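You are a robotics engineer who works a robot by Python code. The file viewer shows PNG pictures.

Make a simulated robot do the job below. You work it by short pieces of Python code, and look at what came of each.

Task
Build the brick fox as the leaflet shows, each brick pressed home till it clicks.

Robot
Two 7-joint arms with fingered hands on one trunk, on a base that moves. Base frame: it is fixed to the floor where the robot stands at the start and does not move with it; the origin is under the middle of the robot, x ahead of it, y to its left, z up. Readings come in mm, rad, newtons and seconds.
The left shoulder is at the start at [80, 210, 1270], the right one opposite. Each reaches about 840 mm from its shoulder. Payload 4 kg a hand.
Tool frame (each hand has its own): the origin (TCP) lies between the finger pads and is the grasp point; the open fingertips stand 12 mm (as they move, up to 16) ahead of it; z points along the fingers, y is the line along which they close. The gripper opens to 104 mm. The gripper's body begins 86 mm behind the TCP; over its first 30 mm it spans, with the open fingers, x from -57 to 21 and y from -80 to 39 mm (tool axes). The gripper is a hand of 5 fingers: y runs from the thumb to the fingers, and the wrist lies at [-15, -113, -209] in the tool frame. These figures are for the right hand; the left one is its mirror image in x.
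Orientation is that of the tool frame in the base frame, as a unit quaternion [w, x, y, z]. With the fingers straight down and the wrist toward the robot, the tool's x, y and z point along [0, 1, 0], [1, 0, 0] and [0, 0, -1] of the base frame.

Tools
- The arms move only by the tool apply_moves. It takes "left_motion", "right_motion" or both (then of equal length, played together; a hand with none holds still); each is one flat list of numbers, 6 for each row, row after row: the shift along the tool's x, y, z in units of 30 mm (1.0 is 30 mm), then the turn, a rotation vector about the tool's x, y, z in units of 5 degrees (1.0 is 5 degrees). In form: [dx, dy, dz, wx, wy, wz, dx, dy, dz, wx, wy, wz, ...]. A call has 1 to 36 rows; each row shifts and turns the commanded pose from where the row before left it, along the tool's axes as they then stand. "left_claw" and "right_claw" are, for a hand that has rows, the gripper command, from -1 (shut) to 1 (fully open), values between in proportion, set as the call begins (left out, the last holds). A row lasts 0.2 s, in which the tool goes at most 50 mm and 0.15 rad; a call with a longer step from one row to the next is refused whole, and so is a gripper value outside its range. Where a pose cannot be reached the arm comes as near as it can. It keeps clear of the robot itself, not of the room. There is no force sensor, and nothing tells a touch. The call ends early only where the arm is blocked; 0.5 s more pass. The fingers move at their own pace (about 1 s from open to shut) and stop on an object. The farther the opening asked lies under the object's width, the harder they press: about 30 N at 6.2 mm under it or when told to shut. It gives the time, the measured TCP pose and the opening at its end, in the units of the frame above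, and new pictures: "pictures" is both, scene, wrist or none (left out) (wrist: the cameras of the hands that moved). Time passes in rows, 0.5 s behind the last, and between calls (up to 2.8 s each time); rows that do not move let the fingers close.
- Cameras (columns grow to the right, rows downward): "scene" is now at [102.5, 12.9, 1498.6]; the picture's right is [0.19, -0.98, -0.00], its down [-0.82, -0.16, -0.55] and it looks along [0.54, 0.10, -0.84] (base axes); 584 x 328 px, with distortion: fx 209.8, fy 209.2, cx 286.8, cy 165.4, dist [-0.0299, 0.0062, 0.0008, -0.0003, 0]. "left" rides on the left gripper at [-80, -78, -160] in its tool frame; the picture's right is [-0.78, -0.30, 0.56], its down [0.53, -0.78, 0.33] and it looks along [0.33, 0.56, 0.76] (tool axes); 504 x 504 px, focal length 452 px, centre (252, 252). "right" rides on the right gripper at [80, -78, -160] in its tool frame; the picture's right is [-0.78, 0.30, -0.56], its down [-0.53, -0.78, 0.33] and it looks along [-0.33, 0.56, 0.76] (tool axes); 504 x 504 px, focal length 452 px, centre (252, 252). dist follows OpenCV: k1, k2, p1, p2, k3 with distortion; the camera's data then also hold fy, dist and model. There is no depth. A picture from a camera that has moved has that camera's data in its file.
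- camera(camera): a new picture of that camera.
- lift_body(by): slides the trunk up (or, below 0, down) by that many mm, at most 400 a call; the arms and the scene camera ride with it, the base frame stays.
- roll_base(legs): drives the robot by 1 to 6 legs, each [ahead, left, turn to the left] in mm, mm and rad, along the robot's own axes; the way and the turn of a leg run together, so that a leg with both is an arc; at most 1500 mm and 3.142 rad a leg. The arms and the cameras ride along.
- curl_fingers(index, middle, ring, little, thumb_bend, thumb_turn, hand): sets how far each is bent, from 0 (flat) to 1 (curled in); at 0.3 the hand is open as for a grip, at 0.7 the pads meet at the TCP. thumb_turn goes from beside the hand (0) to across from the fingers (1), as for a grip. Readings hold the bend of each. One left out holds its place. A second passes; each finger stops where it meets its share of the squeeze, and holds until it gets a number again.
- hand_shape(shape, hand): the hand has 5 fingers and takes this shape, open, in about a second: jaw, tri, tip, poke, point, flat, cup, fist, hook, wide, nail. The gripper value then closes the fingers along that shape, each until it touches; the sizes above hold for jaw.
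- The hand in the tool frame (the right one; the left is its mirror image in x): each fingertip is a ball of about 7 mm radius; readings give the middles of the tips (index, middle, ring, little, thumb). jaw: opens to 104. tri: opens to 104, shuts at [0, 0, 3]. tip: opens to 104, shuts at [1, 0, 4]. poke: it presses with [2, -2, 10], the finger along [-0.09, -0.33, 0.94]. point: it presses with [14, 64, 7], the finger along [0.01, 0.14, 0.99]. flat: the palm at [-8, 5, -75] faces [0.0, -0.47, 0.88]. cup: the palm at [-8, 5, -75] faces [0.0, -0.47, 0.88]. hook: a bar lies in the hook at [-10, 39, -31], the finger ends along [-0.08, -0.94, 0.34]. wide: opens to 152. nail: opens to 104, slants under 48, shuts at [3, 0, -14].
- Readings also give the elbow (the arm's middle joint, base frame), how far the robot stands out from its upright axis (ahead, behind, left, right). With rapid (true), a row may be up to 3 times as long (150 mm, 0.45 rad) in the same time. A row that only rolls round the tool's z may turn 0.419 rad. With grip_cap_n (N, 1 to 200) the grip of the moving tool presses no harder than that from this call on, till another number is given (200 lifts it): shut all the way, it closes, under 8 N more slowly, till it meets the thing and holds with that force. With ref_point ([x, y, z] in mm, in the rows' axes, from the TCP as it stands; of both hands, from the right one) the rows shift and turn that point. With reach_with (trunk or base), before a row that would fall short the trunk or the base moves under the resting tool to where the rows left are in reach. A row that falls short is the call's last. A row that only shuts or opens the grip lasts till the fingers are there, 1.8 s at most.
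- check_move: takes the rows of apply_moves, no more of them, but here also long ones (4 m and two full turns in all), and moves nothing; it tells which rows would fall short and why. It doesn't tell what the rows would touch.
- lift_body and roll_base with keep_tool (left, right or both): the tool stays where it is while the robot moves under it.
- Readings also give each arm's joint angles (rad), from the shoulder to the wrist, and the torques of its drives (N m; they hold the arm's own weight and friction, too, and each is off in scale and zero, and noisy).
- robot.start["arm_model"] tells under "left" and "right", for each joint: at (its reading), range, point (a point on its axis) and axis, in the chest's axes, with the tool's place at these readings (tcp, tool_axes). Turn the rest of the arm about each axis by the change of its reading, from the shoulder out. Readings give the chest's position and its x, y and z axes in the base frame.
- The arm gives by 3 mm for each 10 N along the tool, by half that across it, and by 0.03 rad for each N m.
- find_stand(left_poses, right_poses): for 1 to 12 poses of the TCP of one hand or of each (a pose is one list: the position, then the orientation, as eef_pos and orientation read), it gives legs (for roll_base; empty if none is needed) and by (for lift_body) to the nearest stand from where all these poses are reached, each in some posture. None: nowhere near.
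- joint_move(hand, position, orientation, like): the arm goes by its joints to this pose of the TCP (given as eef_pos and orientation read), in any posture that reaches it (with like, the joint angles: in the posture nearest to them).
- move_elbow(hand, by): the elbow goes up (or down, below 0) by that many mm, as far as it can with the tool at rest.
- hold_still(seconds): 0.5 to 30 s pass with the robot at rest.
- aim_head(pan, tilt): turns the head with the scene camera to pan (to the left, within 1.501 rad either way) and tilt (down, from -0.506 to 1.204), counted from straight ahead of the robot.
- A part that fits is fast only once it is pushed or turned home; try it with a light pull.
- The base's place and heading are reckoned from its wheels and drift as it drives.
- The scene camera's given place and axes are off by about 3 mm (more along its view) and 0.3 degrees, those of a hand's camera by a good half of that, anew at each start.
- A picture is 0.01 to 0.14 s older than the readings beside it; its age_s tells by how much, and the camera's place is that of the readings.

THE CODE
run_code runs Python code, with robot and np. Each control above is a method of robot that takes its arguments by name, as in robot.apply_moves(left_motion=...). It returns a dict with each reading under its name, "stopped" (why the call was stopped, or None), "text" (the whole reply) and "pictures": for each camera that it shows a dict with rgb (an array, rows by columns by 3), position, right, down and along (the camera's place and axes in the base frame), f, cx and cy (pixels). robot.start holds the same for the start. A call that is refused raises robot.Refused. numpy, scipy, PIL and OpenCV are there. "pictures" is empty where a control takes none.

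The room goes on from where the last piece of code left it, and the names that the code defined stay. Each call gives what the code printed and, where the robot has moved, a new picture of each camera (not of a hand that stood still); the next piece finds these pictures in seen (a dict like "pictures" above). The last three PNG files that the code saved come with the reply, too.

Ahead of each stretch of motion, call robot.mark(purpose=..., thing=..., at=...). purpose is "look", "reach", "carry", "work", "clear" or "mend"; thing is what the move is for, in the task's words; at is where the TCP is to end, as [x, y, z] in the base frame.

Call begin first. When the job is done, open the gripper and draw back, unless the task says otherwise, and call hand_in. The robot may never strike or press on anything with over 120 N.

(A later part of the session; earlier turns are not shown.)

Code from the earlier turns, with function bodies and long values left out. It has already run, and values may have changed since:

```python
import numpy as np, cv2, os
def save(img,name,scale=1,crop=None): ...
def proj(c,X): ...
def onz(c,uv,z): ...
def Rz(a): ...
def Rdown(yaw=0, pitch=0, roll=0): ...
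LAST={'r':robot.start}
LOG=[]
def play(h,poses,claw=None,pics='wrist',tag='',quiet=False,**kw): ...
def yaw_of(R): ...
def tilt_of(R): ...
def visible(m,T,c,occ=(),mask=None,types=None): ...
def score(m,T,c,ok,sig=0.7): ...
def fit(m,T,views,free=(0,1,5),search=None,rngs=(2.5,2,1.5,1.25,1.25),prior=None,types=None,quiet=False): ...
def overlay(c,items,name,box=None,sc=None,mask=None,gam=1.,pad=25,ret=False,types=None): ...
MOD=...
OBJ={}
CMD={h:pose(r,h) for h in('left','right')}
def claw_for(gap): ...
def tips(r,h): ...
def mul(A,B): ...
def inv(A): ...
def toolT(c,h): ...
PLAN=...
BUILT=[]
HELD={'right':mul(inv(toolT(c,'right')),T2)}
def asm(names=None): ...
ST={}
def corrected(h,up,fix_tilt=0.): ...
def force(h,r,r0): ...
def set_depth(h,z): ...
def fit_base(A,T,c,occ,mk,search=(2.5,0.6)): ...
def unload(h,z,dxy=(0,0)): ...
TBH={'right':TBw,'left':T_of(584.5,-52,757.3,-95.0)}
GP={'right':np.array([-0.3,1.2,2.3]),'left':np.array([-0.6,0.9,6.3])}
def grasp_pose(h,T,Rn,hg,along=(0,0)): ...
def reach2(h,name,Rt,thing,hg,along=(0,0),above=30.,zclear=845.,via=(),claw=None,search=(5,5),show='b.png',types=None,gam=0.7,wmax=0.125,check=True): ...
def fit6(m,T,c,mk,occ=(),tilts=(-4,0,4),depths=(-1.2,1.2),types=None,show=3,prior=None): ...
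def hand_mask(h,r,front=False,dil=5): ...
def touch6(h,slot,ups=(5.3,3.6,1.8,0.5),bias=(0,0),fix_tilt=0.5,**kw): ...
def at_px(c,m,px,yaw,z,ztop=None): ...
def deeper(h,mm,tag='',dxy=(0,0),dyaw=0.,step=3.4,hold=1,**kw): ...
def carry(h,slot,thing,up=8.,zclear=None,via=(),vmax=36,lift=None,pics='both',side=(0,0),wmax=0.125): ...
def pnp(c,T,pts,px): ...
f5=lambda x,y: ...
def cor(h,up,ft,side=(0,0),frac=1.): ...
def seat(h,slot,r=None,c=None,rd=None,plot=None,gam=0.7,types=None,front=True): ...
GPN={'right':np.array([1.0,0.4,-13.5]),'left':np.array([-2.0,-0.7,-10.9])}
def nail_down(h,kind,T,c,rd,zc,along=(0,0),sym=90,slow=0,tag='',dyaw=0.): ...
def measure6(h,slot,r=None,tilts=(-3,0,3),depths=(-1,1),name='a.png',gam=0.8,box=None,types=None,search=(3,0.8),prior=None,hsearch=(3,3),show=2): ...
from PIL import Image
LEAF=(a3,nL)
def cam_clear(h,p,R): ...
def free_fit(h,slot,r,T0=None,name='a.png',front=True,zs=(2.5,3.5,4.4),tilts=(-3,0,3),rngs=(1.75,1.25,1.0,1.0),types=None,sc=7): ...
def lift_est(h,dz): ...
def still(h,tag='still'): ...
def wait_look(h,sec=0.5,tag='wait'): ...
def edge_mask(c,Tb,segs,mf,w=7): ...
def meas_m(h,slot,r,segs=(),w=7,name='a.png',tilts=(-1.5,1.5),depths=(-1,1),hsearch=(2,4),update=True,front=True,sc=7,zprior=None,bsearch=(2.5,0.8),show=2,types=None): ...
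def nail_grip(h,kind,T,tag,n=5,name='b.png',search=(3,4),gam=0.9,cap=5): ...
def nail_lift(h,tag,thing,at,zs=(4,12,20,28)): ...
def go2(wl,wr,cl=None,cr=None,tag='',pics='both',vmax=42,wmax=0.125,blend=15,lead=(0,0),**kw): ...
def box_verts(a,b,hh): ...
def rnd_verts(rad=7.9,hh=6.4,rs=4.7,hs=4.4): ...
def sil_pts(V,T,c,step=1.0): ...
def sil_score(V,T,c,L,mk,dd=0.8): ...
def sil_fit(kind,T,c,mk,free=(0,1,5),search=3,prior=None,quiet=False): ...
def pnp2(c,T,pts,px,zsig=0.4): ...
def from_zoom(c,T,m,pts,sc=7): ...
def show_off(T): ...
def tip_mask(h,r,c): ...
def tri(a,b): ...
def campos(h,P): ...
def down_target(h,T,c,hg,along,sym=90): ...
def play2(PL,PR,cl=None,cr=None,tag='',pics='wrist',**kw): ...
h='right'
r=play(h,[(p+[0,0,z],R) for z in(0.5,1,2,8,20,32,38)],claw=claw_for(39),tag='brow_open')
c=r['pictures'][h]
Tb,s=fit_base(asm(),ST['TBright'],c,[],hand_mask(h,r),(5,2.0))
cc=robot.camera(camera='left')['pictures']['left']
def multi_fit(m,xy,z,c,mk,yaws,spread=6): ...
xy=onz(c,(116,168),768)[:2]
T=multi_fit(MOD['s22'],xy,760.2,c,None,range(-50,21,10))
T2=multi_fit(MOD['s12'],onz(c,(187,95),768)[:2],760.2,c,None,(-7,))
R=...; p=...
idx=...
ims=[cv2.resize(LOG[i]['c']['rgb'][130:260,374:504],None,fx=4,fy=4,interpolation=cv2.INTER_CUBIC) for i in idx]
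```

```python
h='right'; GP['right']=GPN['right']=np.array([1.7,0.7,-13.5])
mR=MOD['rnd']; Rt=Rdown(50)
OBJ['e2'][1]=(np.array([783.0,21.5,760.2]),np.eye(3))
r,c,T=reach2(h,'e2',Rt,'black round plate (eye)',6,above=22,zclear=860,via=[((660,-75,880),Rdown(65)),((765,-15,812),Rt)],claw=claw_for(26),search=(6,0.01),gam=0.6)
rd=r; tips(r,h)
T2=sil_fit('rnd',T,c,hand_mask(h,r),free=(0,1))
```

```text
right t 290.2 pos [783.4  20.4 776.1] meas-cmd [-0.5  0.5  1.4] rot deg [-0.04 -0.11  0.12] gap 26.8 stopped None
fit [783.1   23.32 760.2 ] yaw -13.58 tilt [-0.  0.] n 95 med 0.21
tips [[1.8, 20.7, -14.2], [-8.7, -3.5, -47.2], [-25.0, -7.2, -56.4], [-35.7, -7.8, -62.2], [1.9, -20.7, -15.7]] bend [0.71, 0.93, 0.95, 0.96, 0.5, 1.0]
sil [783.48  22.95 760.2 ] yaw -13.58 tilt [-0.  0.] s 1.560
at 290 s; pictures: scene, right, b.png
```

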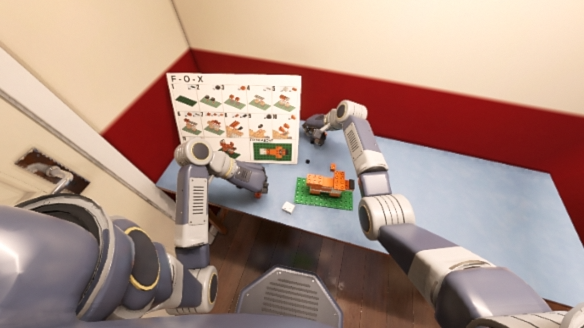

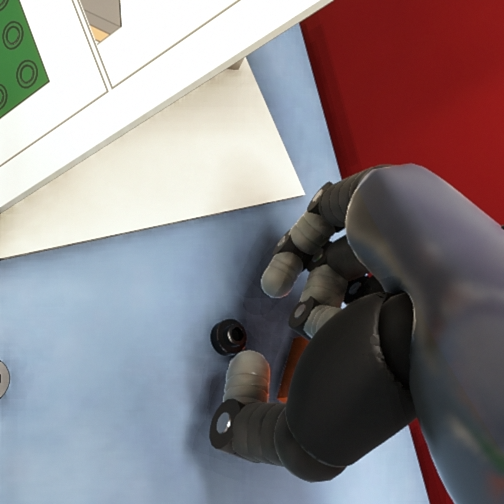

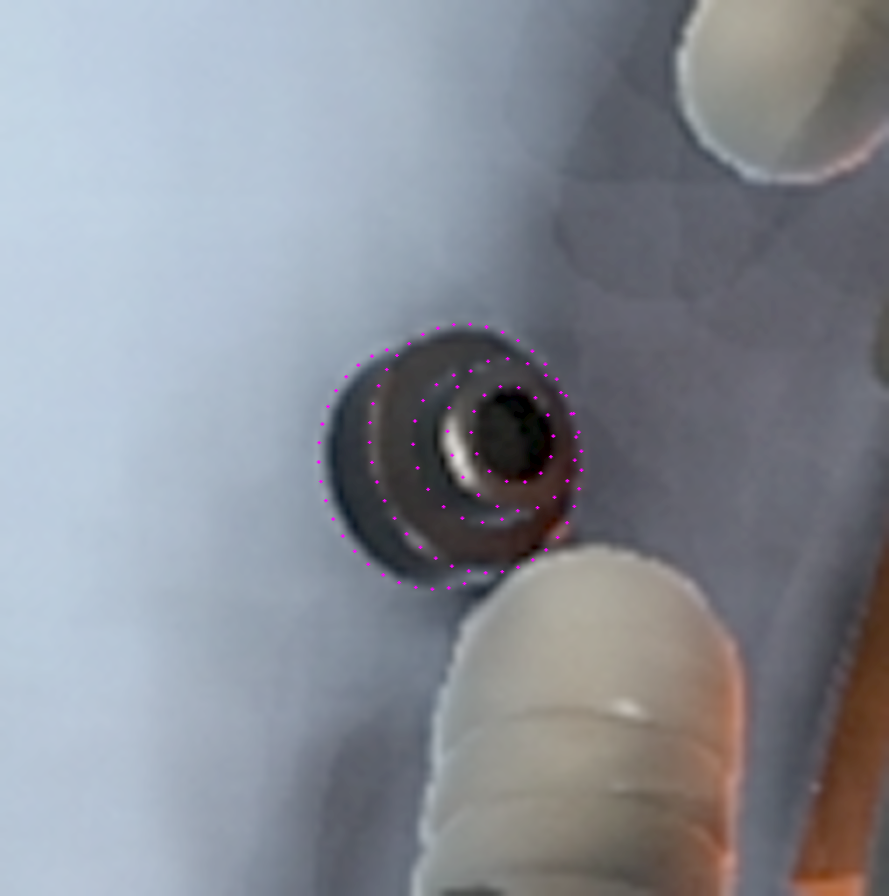

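```python
T=((T[0]+T2[0])/2,np.eye(3))
r=nail_down(h,'rnd',T,c,rd,752.0,sym=0,tag='e2')
c2=r['pictures'][h]; mk=hand_mask(h,r)
T2=fit(mR,T,[(c2,(),mk)],free=(0,1),search=(3,0.01)); T2=(T2[0],np.eye(3)); T3=sil_fit('rnd',T2,c2,mk,free=(0,1),search=1)
print('in tool',np.round(mul(inv(toolT(c2,h)),T2)[0],2),np.round(mul(inv(toolT(c2,h)),T3)[0],2))
overlay(c2,[(mR,T2)],'b.png',pad=50,gam=0.6)
```

```text
to [784.3  19. ] 752.0 turn 0.00
right t 291.3 pos [782.7  17.7 753.8] meas-cmd [-1.6 -1.3  1.8] rot deg [-0.04 -0.11  0.12] gap 26.8 stopped None
tips [[1.8, 20.7, -14.2], [-8.7, -3.5, -47.2], [-25.0, -7.2, -56.4], [-35.7, -7.8, -62.2], [1.9, -20.7, -15.7]] bend [0.71, 0.93, 0.95, 0.96, 0.5, 1.0]
F [ 0.6  0.1 -0. ]
fit [782.86  24.74 760.2 ] yaw -0.00 tilt [-0.  0.] n 103 med 0.25
sil [783.    24.25 760.2 ] yaw 0.00 tilt [-0.  0.] s 0.891
in tool [ 2.94  1.53 -7.54] [ 2.52  1.25 -7.54]
at 291 s; pictures: scene, right, b.png
```

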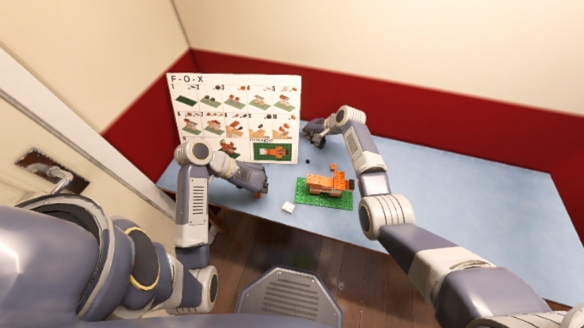

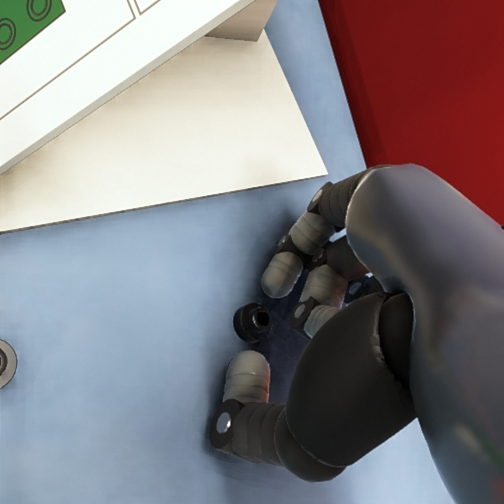

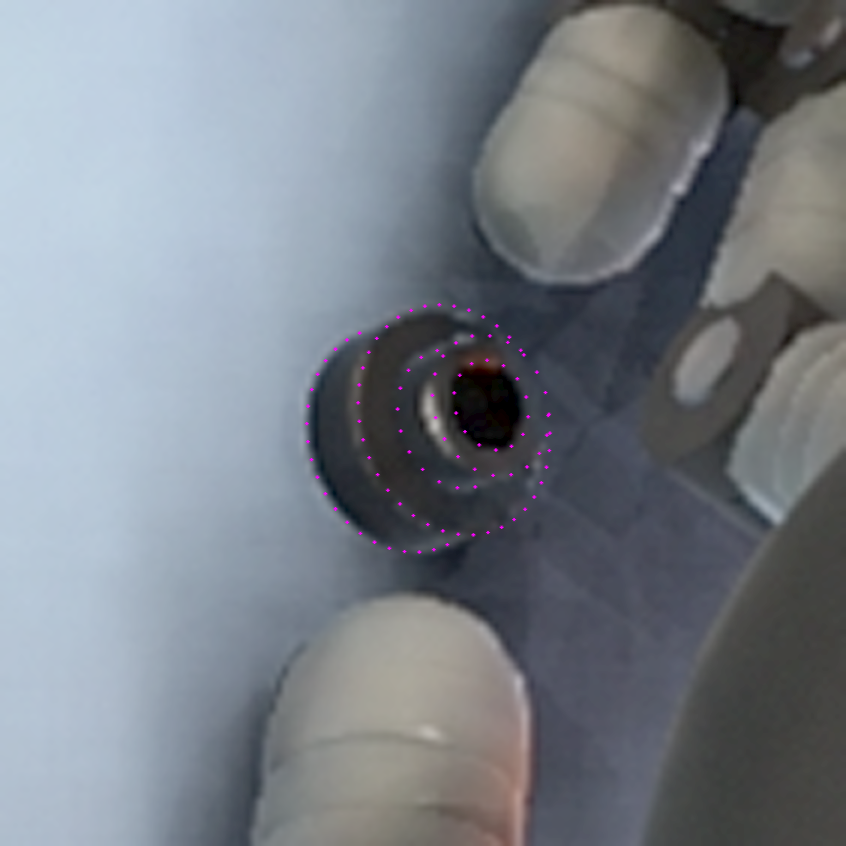

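```python
p,R=CMD[h]; q=p+[0,0,-0.8]+R@np.array([0.5,0,0])
r=play(h,[(q,R)]*6,claw=-1,tag='e2_grip',grip_cap_n=5); tips(r,h); print('F',force(h,r,rd))
c2=r['pictures'][h]; mk=hand_mask(h,r)
T3=fit(mR,T2,[(c2,(),mk)],free=(0,1),search=(3,0.01)); HELD[h]=mul(inv(toolT(c2,h)),T3); print('in tool',np.round(HELD[h][0],2))
overlay(c2,[(mR,T3)],'a.png',pad=40,gam=0.6)
if 8<r[h+'_finger_gap']<14:
    r=nail_lift(h,'e2','black round plate (eye)',[578,-85,860],zs=(4,12,20,28))
    c2=r['pictures'][h]; Tt=toolT(c2,h); mk=hand_mask(h,r)
    T4=fit6(mR,mul(Tt,HELD[h]),c2,mk,tilts=(-8,0,8),depths=(-1,1),show=3,prior=(3,3,1.5,20,20,5))
    print('in tool',np.round(mul(inv(Tt),T4)[0],2)); overlay(c2,[(mR,T4)],'b.png',pad=40,gam=0.6)
```

```text
right t 293.4 pos [782.7  19.  753.6] meas-cmd [-1.2 -0.3  2.4] rot deg [-0.04 -0.11  0.23] gap 10.1 stopped None
tips [[2.7, 11.0, -13.8], [-7.9, -4.4, -54.0], [-26.0, -5.9, -60.9], [-35.2, -6.7, -67.3], [1.7, -14.2, -15.8]] bend [0.74, 0.97, 0.99, 1.0, 0.5, 1.0]
F [ 0.9  0.6 -2.3]
fit [782.33  24.12 760.2 ] yaw -0.01 tilt [-0.  0.] n 59 med 0.14
in tool [ 3.7   1.52 -5.2 ]
right t 294.7 pos [783.3  19.  780.8] meas-cmd [-0.6 -0.3  1.6] rot deg [-0.25 -0.03  0.12] gap 8.9 stopped None
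tips [[2.7, 11.0, -13.8], [-8.0, -2.5, -53.9], [-26.0, -5.9, -60.9], [-35.2, -6.7, -67.3], [2.9, -14.1, -14.9]] bend [0.74, 0.97, 0.99, 1.0, 0.5, 1.0]
  s 2.42 [783.58  26.   786.66] yaw -0.80 tilt [  2.96 -20.81]
  s 2.36 [784.96  26.25 784.67] yaw -0.86 tilt [  3.19 -20.78]
  s 2.36 [783.49  25.82 786.72] yaw -1.86 tilt [  1.62 -20.43]
in tool [ 2.91  3.39 -6.56]
at 295 s; pictures: scene, right, a.png, b.png
```

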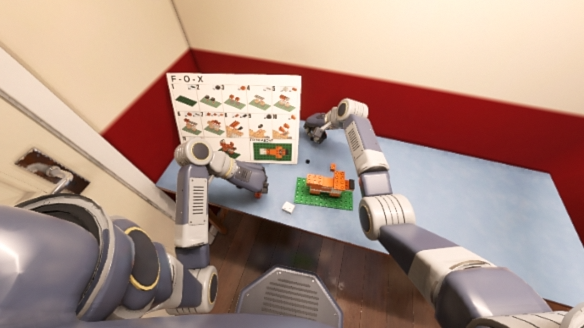

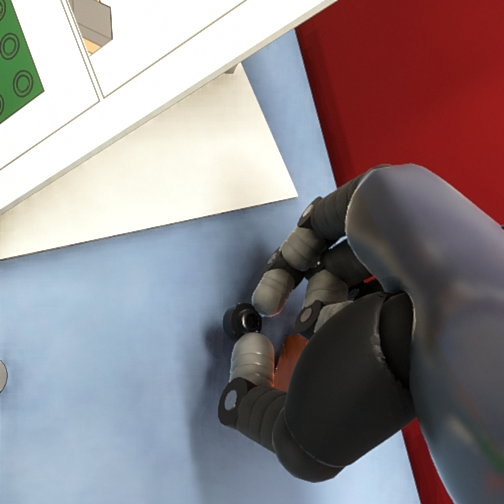

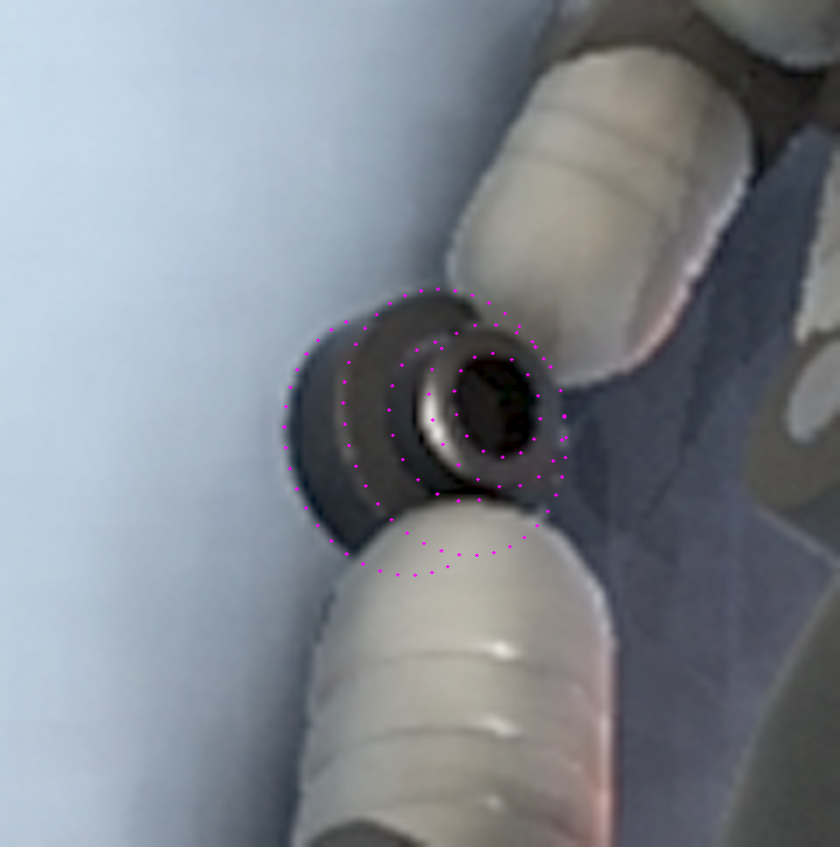

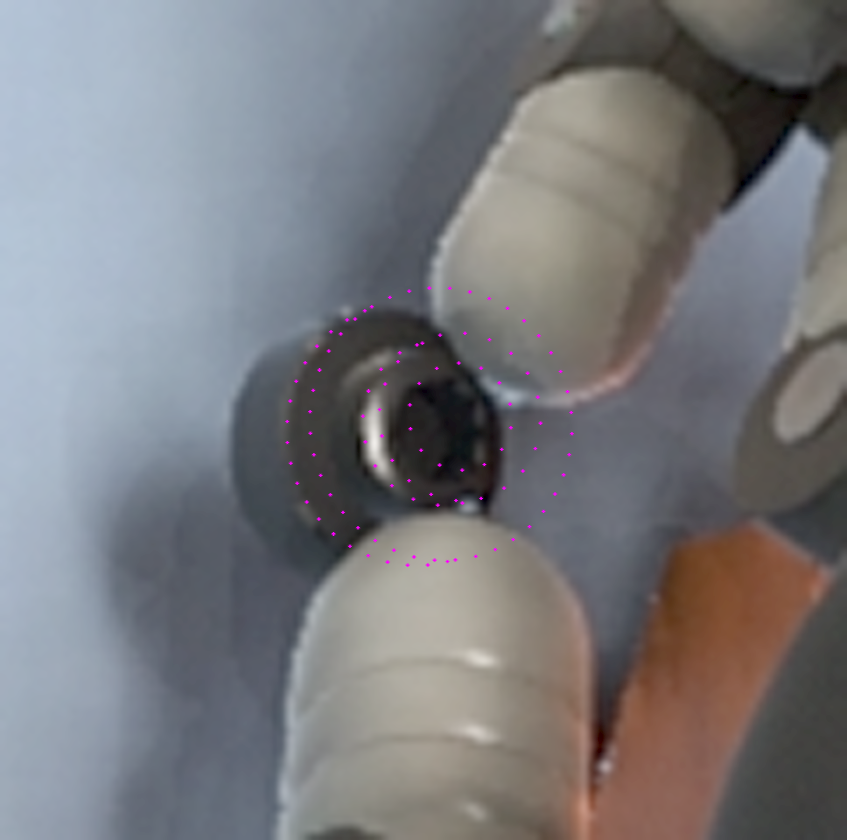

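```python
T0=mul(Tt,HELD[h]); res=[]
for dz in(0,-1.5,-3,-4.5,-6):
    T1=fit(mR,(T0[0]+[0,0,dz],T0[1]),[(c2,(),mk)],free=(0,1),search=(5,0.01),quiet=True)
    T1=fit6(mR,T1,c2,mk,tilts=(-6,0,6),depths=(0,),show=0,prior=(3,3,0.1,25,25,5))
    s=score(mR,T1,c2,visible(mR,T1,c2,(),mk)); Hh=mul(inv(Tt),T1); res.append((s,T1))
    print(dz,'s %.2f'%s,'in tool',np.round(Hh[0],2),'axis in tool',np.round(Hh[1][:,2],3))
T4=max(res,key=lambda x:x[0])[1]
overlay(c2,[(mR,T4)],'b.png',pad=25,gam=0.6,mask=mk)
```

```text
0 s 3.10 in tool [ 6.35 -0.24 -5.27] axis in tool [-0.058 -0.008 -0.998]
-1.5 s 3.11 in tool [ 5.75  0.46 -3.74] axis in tool [-0.06   0.011 -0.998]
-3 s 3.13 in tool [ 5.09  1.36 -2.23] axis in tool [-0.06   0.002 -0.998]
-4.5 s 3.04 in tool [ 4.35  2.09 -0.73] axis in tool [-0.039  0.023 -0.999]
-6 s 3.14 in tool [3.59 3.19 0.73] axis in tool [-0.024 -0.054 -0.998]
at 295 s; pictures: b.png
```

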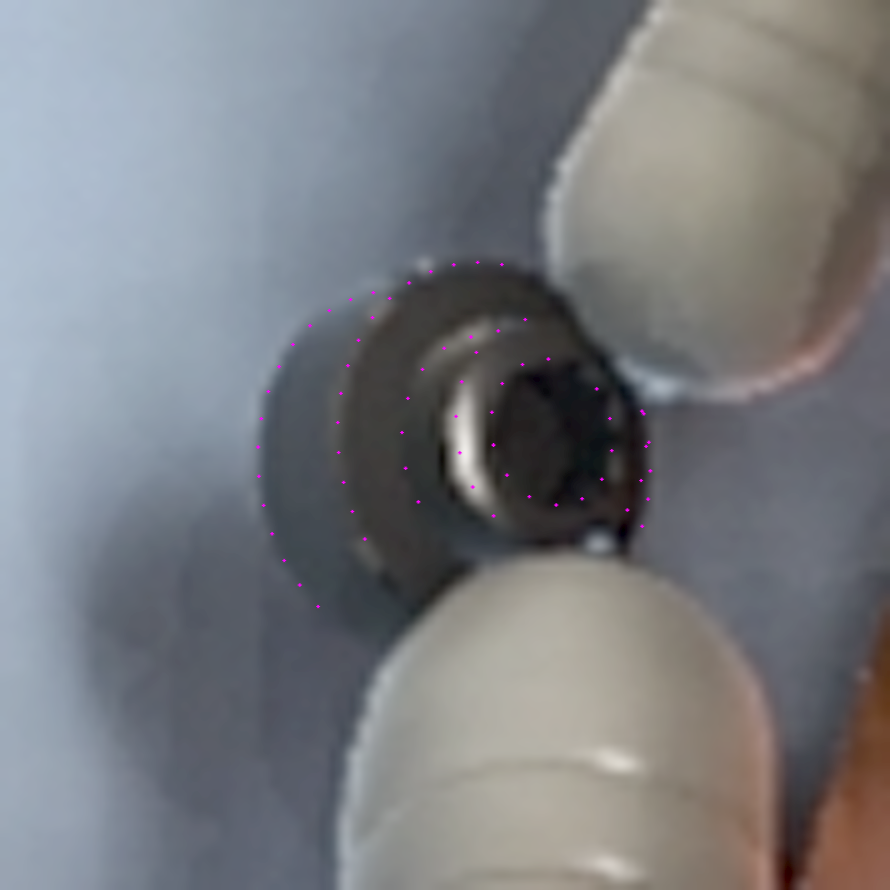

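```python
T4=res[2][1]; HELD[h]=mul(inv(Tt),T4)
def eye_in_hand(r,name='b.png',dzs=(0,),search=3):
    c2=r['pictures'][h]; Tt=toolT(c2,h); mk=hand_mask(h,r); T0=mul(Tt,HELD[h]); out=[]
    for dz in dzs:
        T1=fit(mR,(T0[0]+[0,0,dz],T0[1]),[(c2,(),mk)],free=(0,1),search=(search,0.01),quiet=True)
        T1=fit6(mR,T1,c2,mk,tilts=(-5,0,5),depths=(0,),show=0,prior=(3,3,0.1,25,25,5))
        s=score(mR,T1,c2,visible(mR,T1,c2,(),mk)); Hh=mul(inv(Tt),T1); out.append((s,T1))
        print(dz,'s %.2f'%s,'in tool',np.round(Hh[0],2),'axis in tool',np.round(Hh[1][:,2],3),'gap',r[h+'_finger_gap'])
    if name: overlay(c2,[(mR,out[0][1])],name,pad=25,gam=0.6,mask=mk)
    return Tt,out
r=wait_look(h,0.5); Tt,o=eye_in_hand(r)
```

```text
0 s 3.06 in tool [ 5.12  1.29 -2.28] axis in tool [-0.059  0.007 -0.998] gap 8.9
at 295 s; pictures: scene, b.png
```

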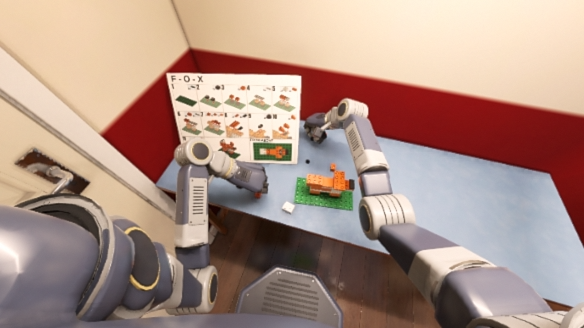

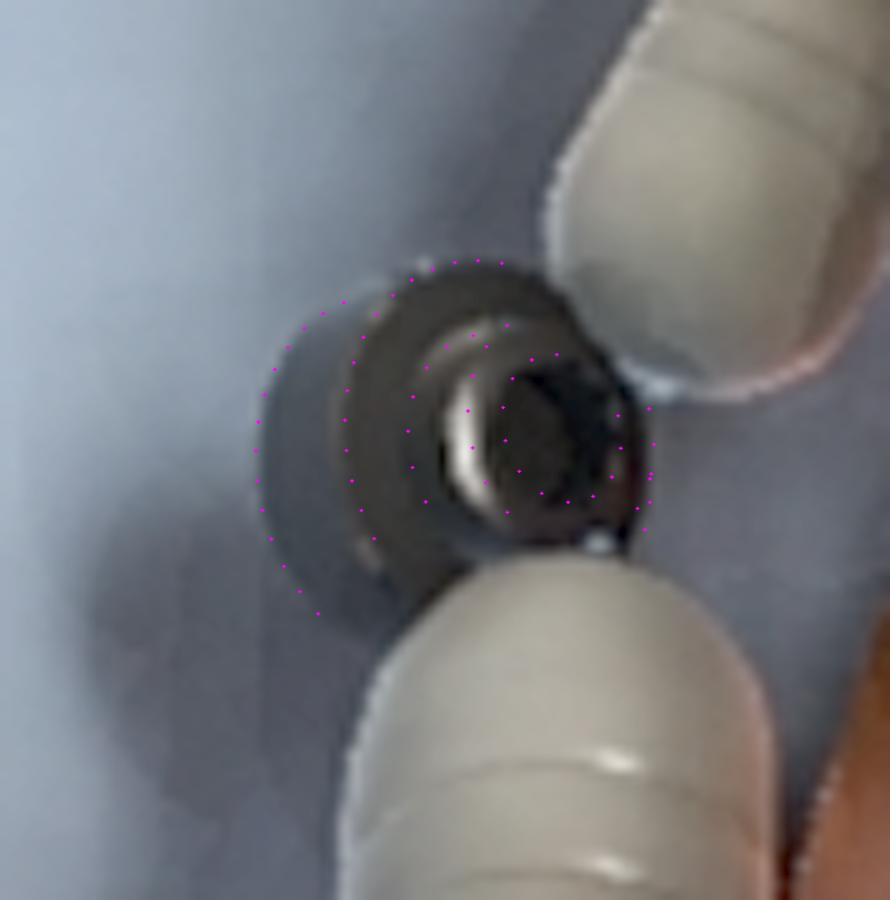

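```python
TBH['right']=(np.array([568.4,-41.2,760.4]),Rz(-87.25)); ST['TBright']=TBH['right']
Rg=TBH[h][1]; Rtool=Rdown(-87.25+180)
HELD[h]=(np.array([5.1,1.3,-2.3]),Rtool.T@Rg)
p,R=CMD[h]
r=carry(h,'eyeF','black round plate (eye)',up=9,zclear=888,lift=790,via=[((765,-22,815),R),((660,-75,888),Rdown(78))],vmax=34)
def meas_eye(slot,r,name='a.png',search=2.5,tilts=(-4,0,4),zs=0.1):
    c=r['pictures'][h]; Tt=toolT(c,h); Th0=mul(Tt,HELD[h]); mk=hand_mask(h,r)
    A=asm([n for n in BUILT if n!=slot]); Tb4,s=fit_base(A,ST['TB'+h],c,[(mR,Th0)],mk,(3.5,1.0))
    Tb=fit(A,Tb4,[(c,[(mR,Th0)],mk)],free=range(6),prior=(9,9,9,.25,.25,3),quiet=True,rngs=(1.5,1.25)); G=mul(Tb,PLAN[slot][1])
    occ=[(mR,mul(Tb,PLAN[n][1])) for n in('eyeF','eyeN') if n in BUILT and n!=slot]
    T1=fit(mR,Th0,[(c,occ,mk)],free=(0,1),search=(search,0.01),quiet=True) if search else Th0
    Th=fit6(mR,T1,c,mk,occ=occ,tilts=tilts,depths=(0,),show=0,prior=(3,3,zs,12,12,1))
    HELD[h]=mul(inv(Tt),Th); ST['TB'+h]=Tb4; ST.update(d=Th[0]-G[0],dy=0.,Th=Th,G=G,Tb=Tb,Tt=Tt)
    print('base',np.round(Tb[0],2),'%.2f s %.2f'%(yaw_of(Tb[1]),s),'| in hand',np.round(HELD[h][0],2),'| off (fox axes)',np.round(Tb[1].T@ST['d'],2),'tilt',tilt_of(Th[1]),'s %.2f'%score(mR,Th,c,visible(mR,Th,c,occ,mk)))
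    uv=proj(c,Th[0]); overlay(c,[(A,Tb),(mR,Th)],name,box=(int(uv[0]-60),int(uv[1]-55),int(uv[0]+55),int(uv[1]+55)),sc=9,gam=0.6,mask=mk)
meas_eye('eyeF',r)
cc=robot.camera(camera='left')['pictures']['left']; save((255*(cc['rgb']/255.)**0.6).astype(np.uint8),'b.png',9,(0,10,120,130))
```

```text
right t 297.9 pos [584.6 -84.  869.5] meas-cmd [-0.1 -1.4  0. ] rot deg [-0.12  0.11 -0.11] gap 7.5 stopped None
tips [[3.9, 10.0, -13.2], [-7.6, -2.8, -55.8], [-25.7, -5.0, -62.9], [-36.9, -6.8, -69.3], [1.7, -14.6, -13.7]] bend [0.74, 0.99, 1.0, 1.0, 0.5, 1.0]
base [570.57 -41.61 761.03] -87.21 s 4.34 | in hand [ 5.67  1.05 -2.33] | off (fox axes) [ 0.48 -0.18  9.16] tilt [3.77 3.82] s 2.56
at 298 s; pictures: scene, right, a.png, b.png
```

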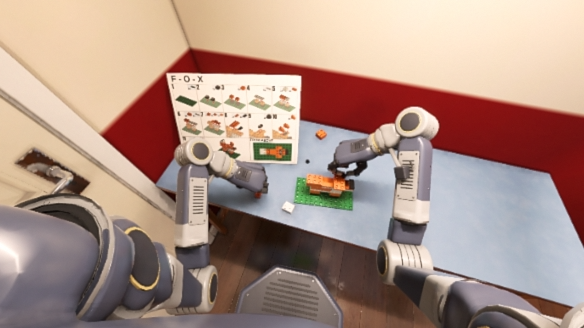

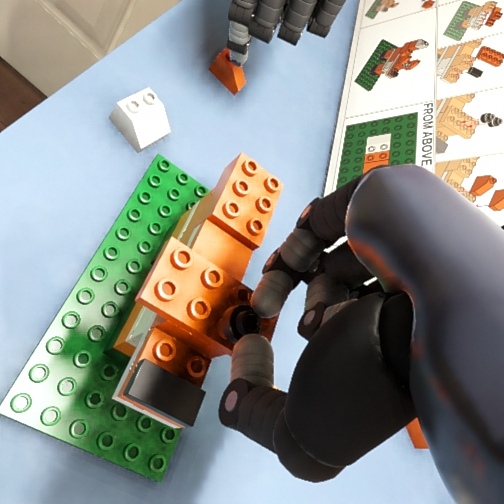

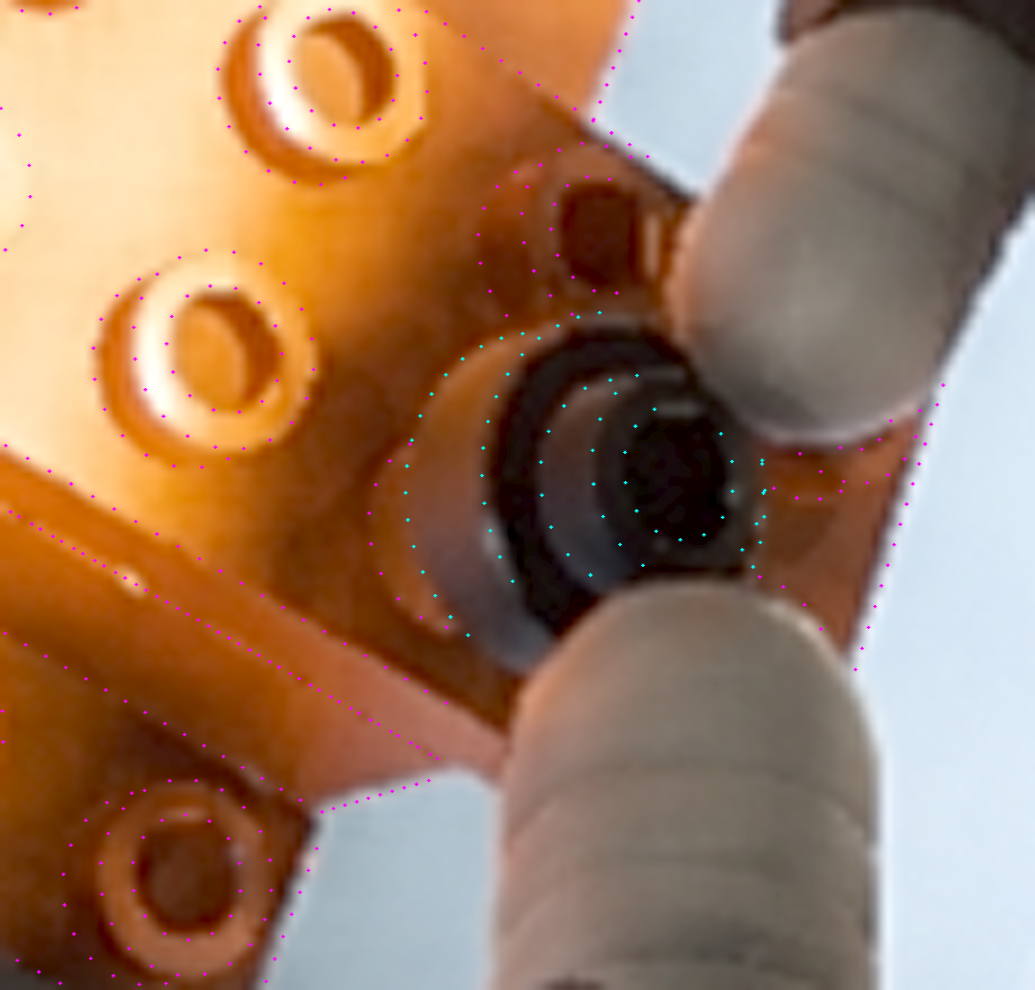

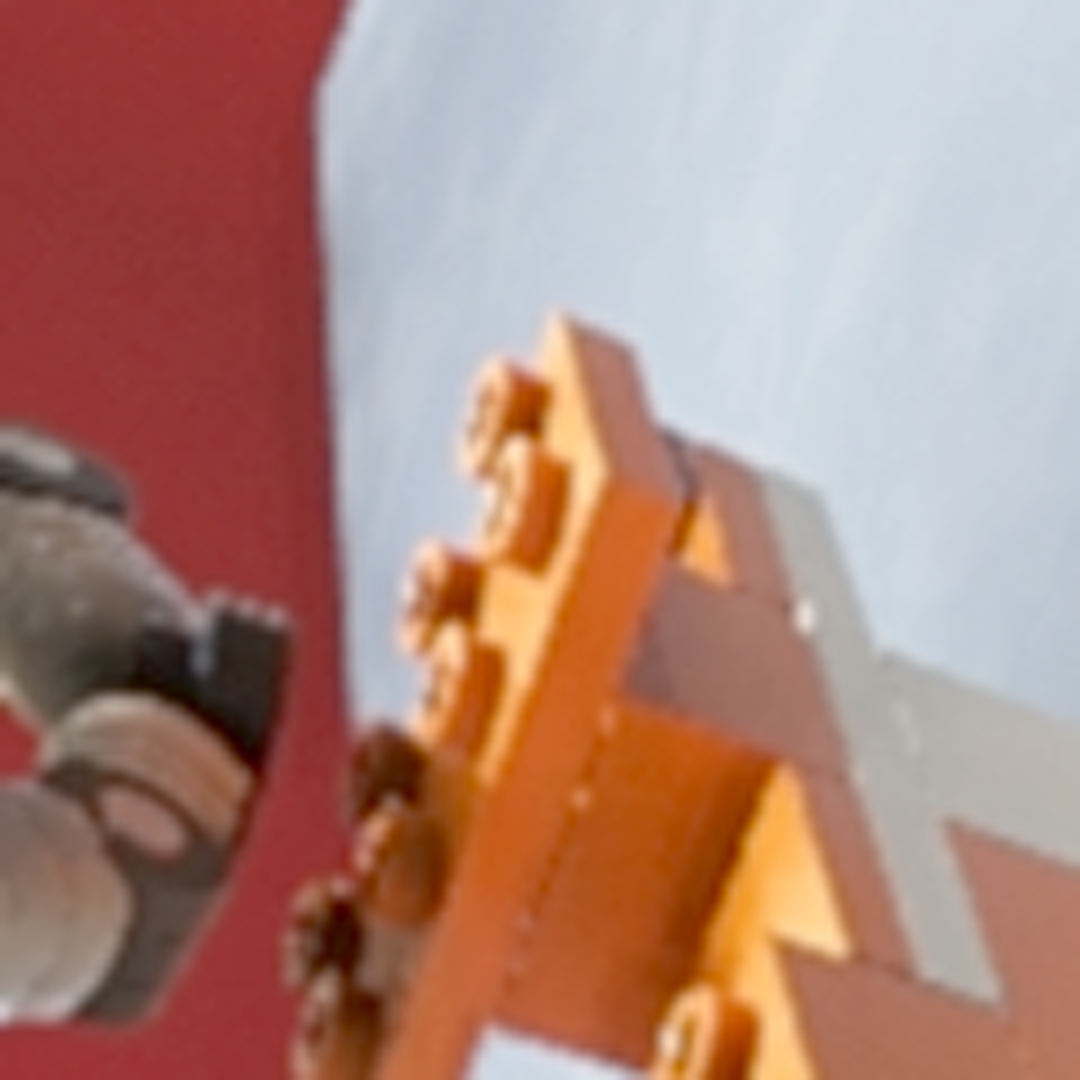

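```python
def left_view(Thr,Tbr,name='b.png',dzs=(-1.5,0,1.5),box=(0,40,90,130),first=False,model=None):
    cc=robot.camera(camera='left')['pictures']['left']; rr=LOG[-1]['r']; mk=hand_mask('left',rr).copy(); mk[:,:25]=1
    A=asm(); T0=ST.get('TBside',(Tbr[0]+[-3,-4,-2],Tbr[1]))
    Tl=fit(A,T0,[(cc,(),mk)],search=(6,1.5) if first else (2,0.8),quiet=True)
    Tl=fit(A,Tl,[(cc,(),mk)],free=range(6),prior=(9,9,9,.4,.4,3),rngs=(3,2.5,2,1.5,1.25)); ST['TBside']=Tl
    rel_=mul(inv(Tbr),Thr); c=LAST['r']['pictures'][h]; v=Tbr[1].T@(c['position']-Thr[0]); v/=v[2]
    overlay(cc,[(A,Tl)]+[(model or mR,mul(Tl,(rel_[0]+v*dz,rel_[1]))) for dz in dzs],name,box=box,sc=12,gam=0.6)
    return cc,Tl
cc,Tl=left_view(ST['Th'],ST['Tb'],dzs=(0,),first=True)
```

```text
fit [563.98 -42.87 757.01] yaw -87.48 tilt [0.39 0.44] n 3943 med 0.21
at 298 s; pictures: b.png
```

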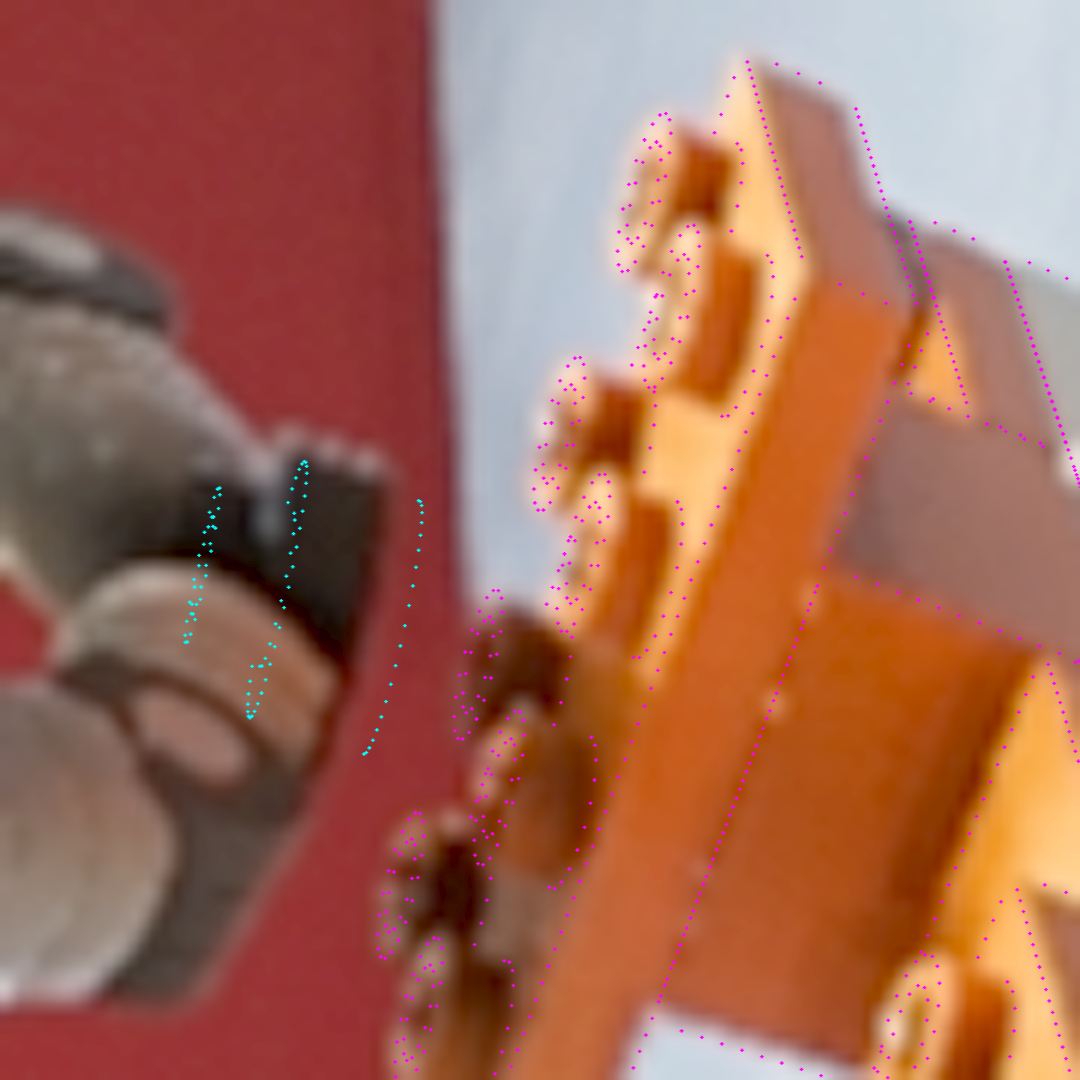

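```python
def side_fit(cc,Tl,Thr,Tbr,dzs=np.arange(-3,3.6,0.25),name='b.png',box=(0,50,60,110),lat=np.arange(-2,2.1,0.25)):
    rel_=mul(inv(Tbr),Thr); c=LAST['r']['pictures'][h]; v=Tbr[1].T@(c['position']-Thr[0]); v/=v[2]
    return rel_,v
rel_,v=side_fit(cc,Tl,ST['Th'],ST['Tb']); print(np.round(v,2), np.round(Tl[1].T@(cc['position']-mul(Tl,rel_)[0]),0))
overlay(cc,[(mR,mul(Tl,(rel_[0]+v*2,np.eye(3)))),(mR,mul(Tl,(rel_[0]+v*2,rel_[1])))],'b.png',box=(0,60,55,115),sc=18,gam=0.6)
```

```text
[ 0.5  -0.48  1.  ] [-351. -155.   66.]
at 298 s; pictures: b.png
```

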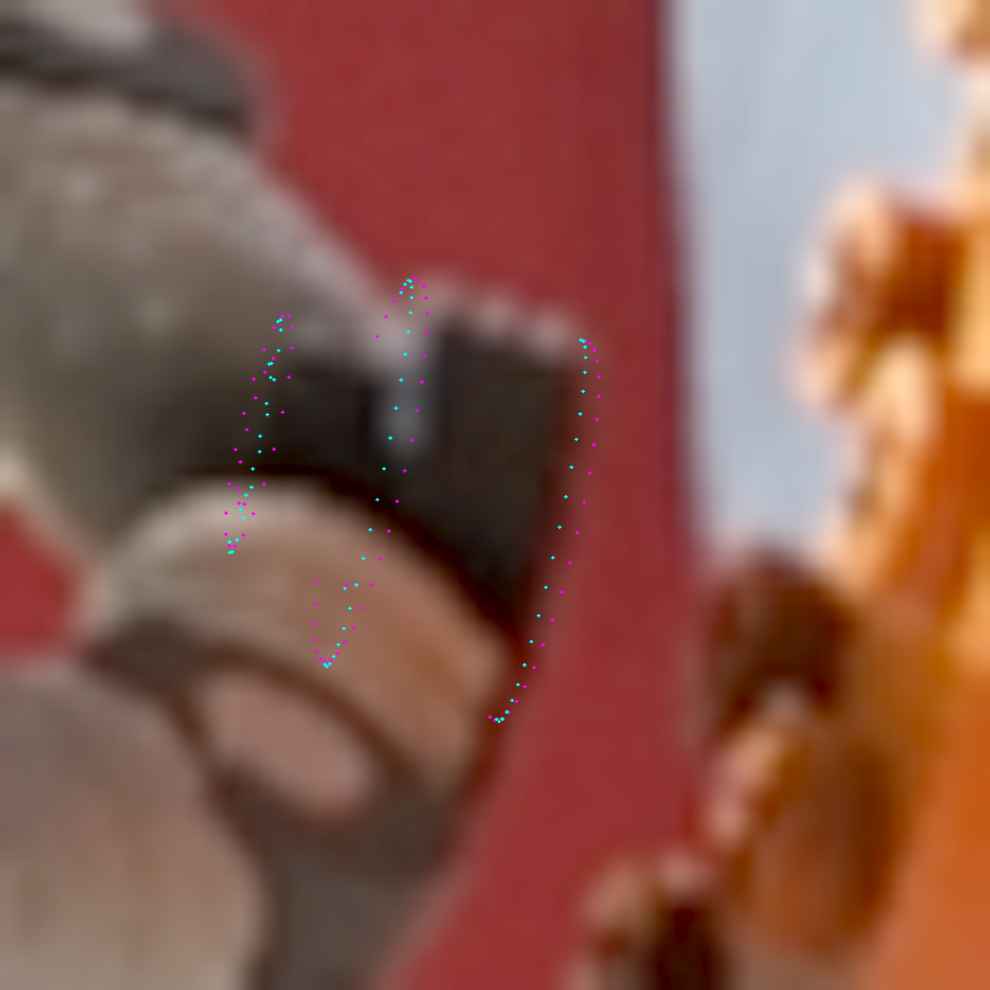

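```python
lift_est(h,2.0)
robot.mark(purpose='work',thing='black round plate (eye)',at=corrected(h,0)[0].tolist())
ST['r0']=LAST['r']
r=play(h,[cor(h,u,0.5,(0,0)) for u in(9,6.3,4.9,3.6,2.2)],tag='eyeF_touch'); print('F',force(h,r,ST['r0'])); tips(r,h)
meas_eye('eyeF',r)
cc,Tl=left_view(ST['Th'],ST['Tb'],dzs=(0,),box=(5,65,65,125))
```

```text
d [-0.98 -1.56 11.16]
right t 299.1 pos [586.3 -80.9 861.8] meas-cmd [0.5 0.3 1. ] rot deg [ 0.1  -0.2  -0.11] gap 8.1 stopped None
F [-0.5  1.2 -3.2]
tips [[3.9, 10.0, -13.2], [-7.6, -2.8, -55.8], [-25.7, -5.0, -62.9], [-36.9, -6.8, -69.3], [1.3, -13.6, -16.1]] bend [0.74, 0.99, 1.0, 1.0, 0.5, 1.0]
base [569.64 -40.76 759.56] -87.26 s 4.25 | in hand [ 6.29  0.3  -4.32] | off (fox axes) [-1.52 -0.54  4.27] tilt [-0.21  1.29] s 1.99
fit [564.01 -42.99 756.98] yaw -87.47 tilt [0.4 0.4] n 3942 med 0.21
at 299 s; pictures: scene, right, a.png, b.png
```

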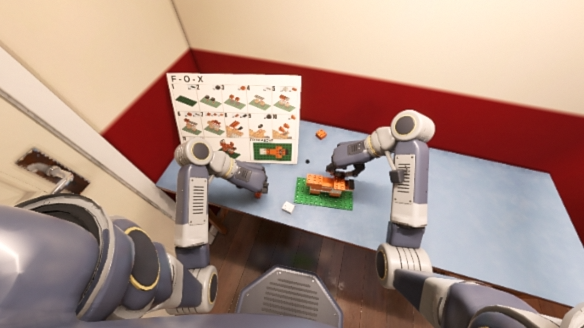

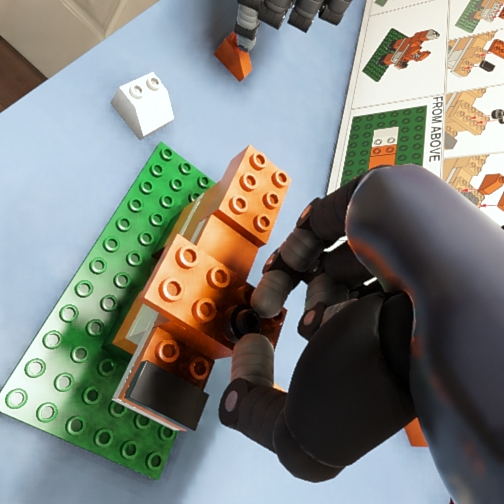

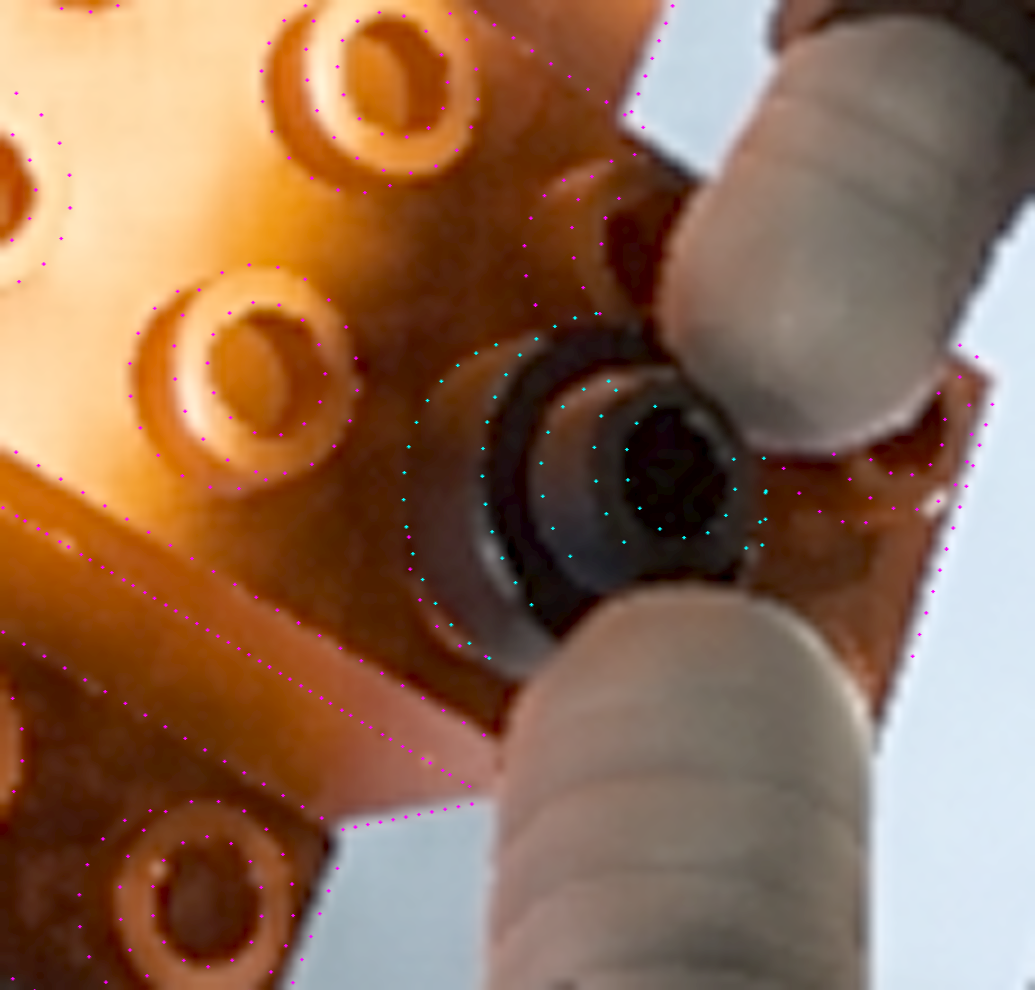

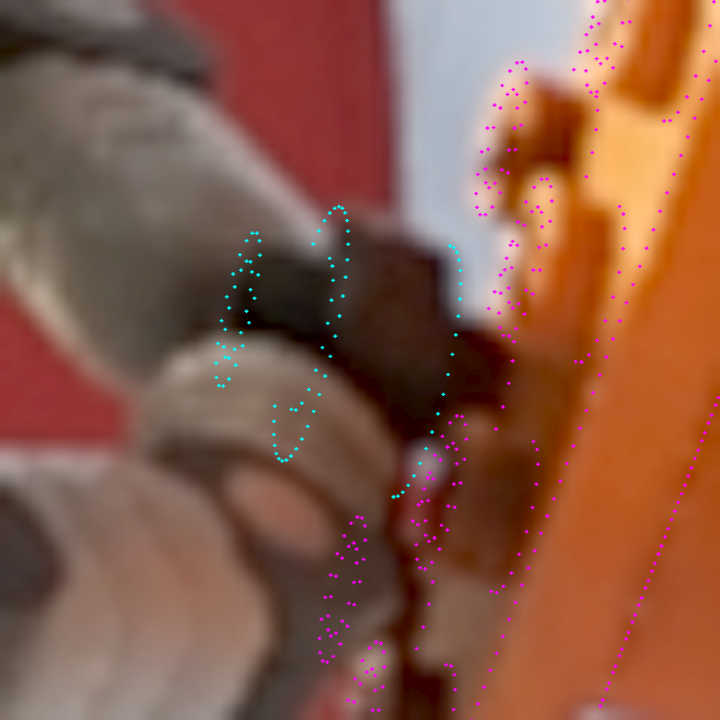

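```python
p,R=CMD[h]; sv=ST['Tb'][1]@np.array([1.45,0.5,0])
r=play(h,[(p+[0,0,1.8],R),(p+sv+[0,0,2.0],R),(p+sv+[0,0,1.6],R),(p+sv+[0,0,0.4],R),(p+sv+[0,0,-0.6],R)],tag='eyeF_touch2'); print('F',force(h,r,ST['r0'])); tips(r,h)
meas_eye('eyeF',r)
cc,Tl=left_view(ST['Th'],ST['Tb'],dzs=(0,),box=(5,65,65,125))
```

```text
right t 300.2 pos [584.4 -82.9 863.1] meas-cmd [-2.  -0.3  3. ] rot deg [ 0.1  -0.2  -0.11] gap 8.0 stopped None
F [ 0.1  0.1 -2.8]
tips [[3.9, 10.0, -13.2], [-7.6, -2.8, -55.8], [-25.7, -5.0, -62.9], [-36.9, -6.8, -69.3], [1.3, -13.6, -16.1]] bend [0.74, 0.99, 1.0, 1.0, 0.5, 1.0]
base [568.4  -40.23 760.94] -87.28 s 4.19 | in hand [ 9.35 -2.2  -4.38] | off (fox axes) [ 2.13 -4.27  4.04] tilt [-1.58  2.73] s 1.57
fit [563.93 -42.88 756.95] yaw -87.47 tilt [0.4  0.45] n 3943 med 0.21
at 300 s; pictures: scene, a.png, b.png
```

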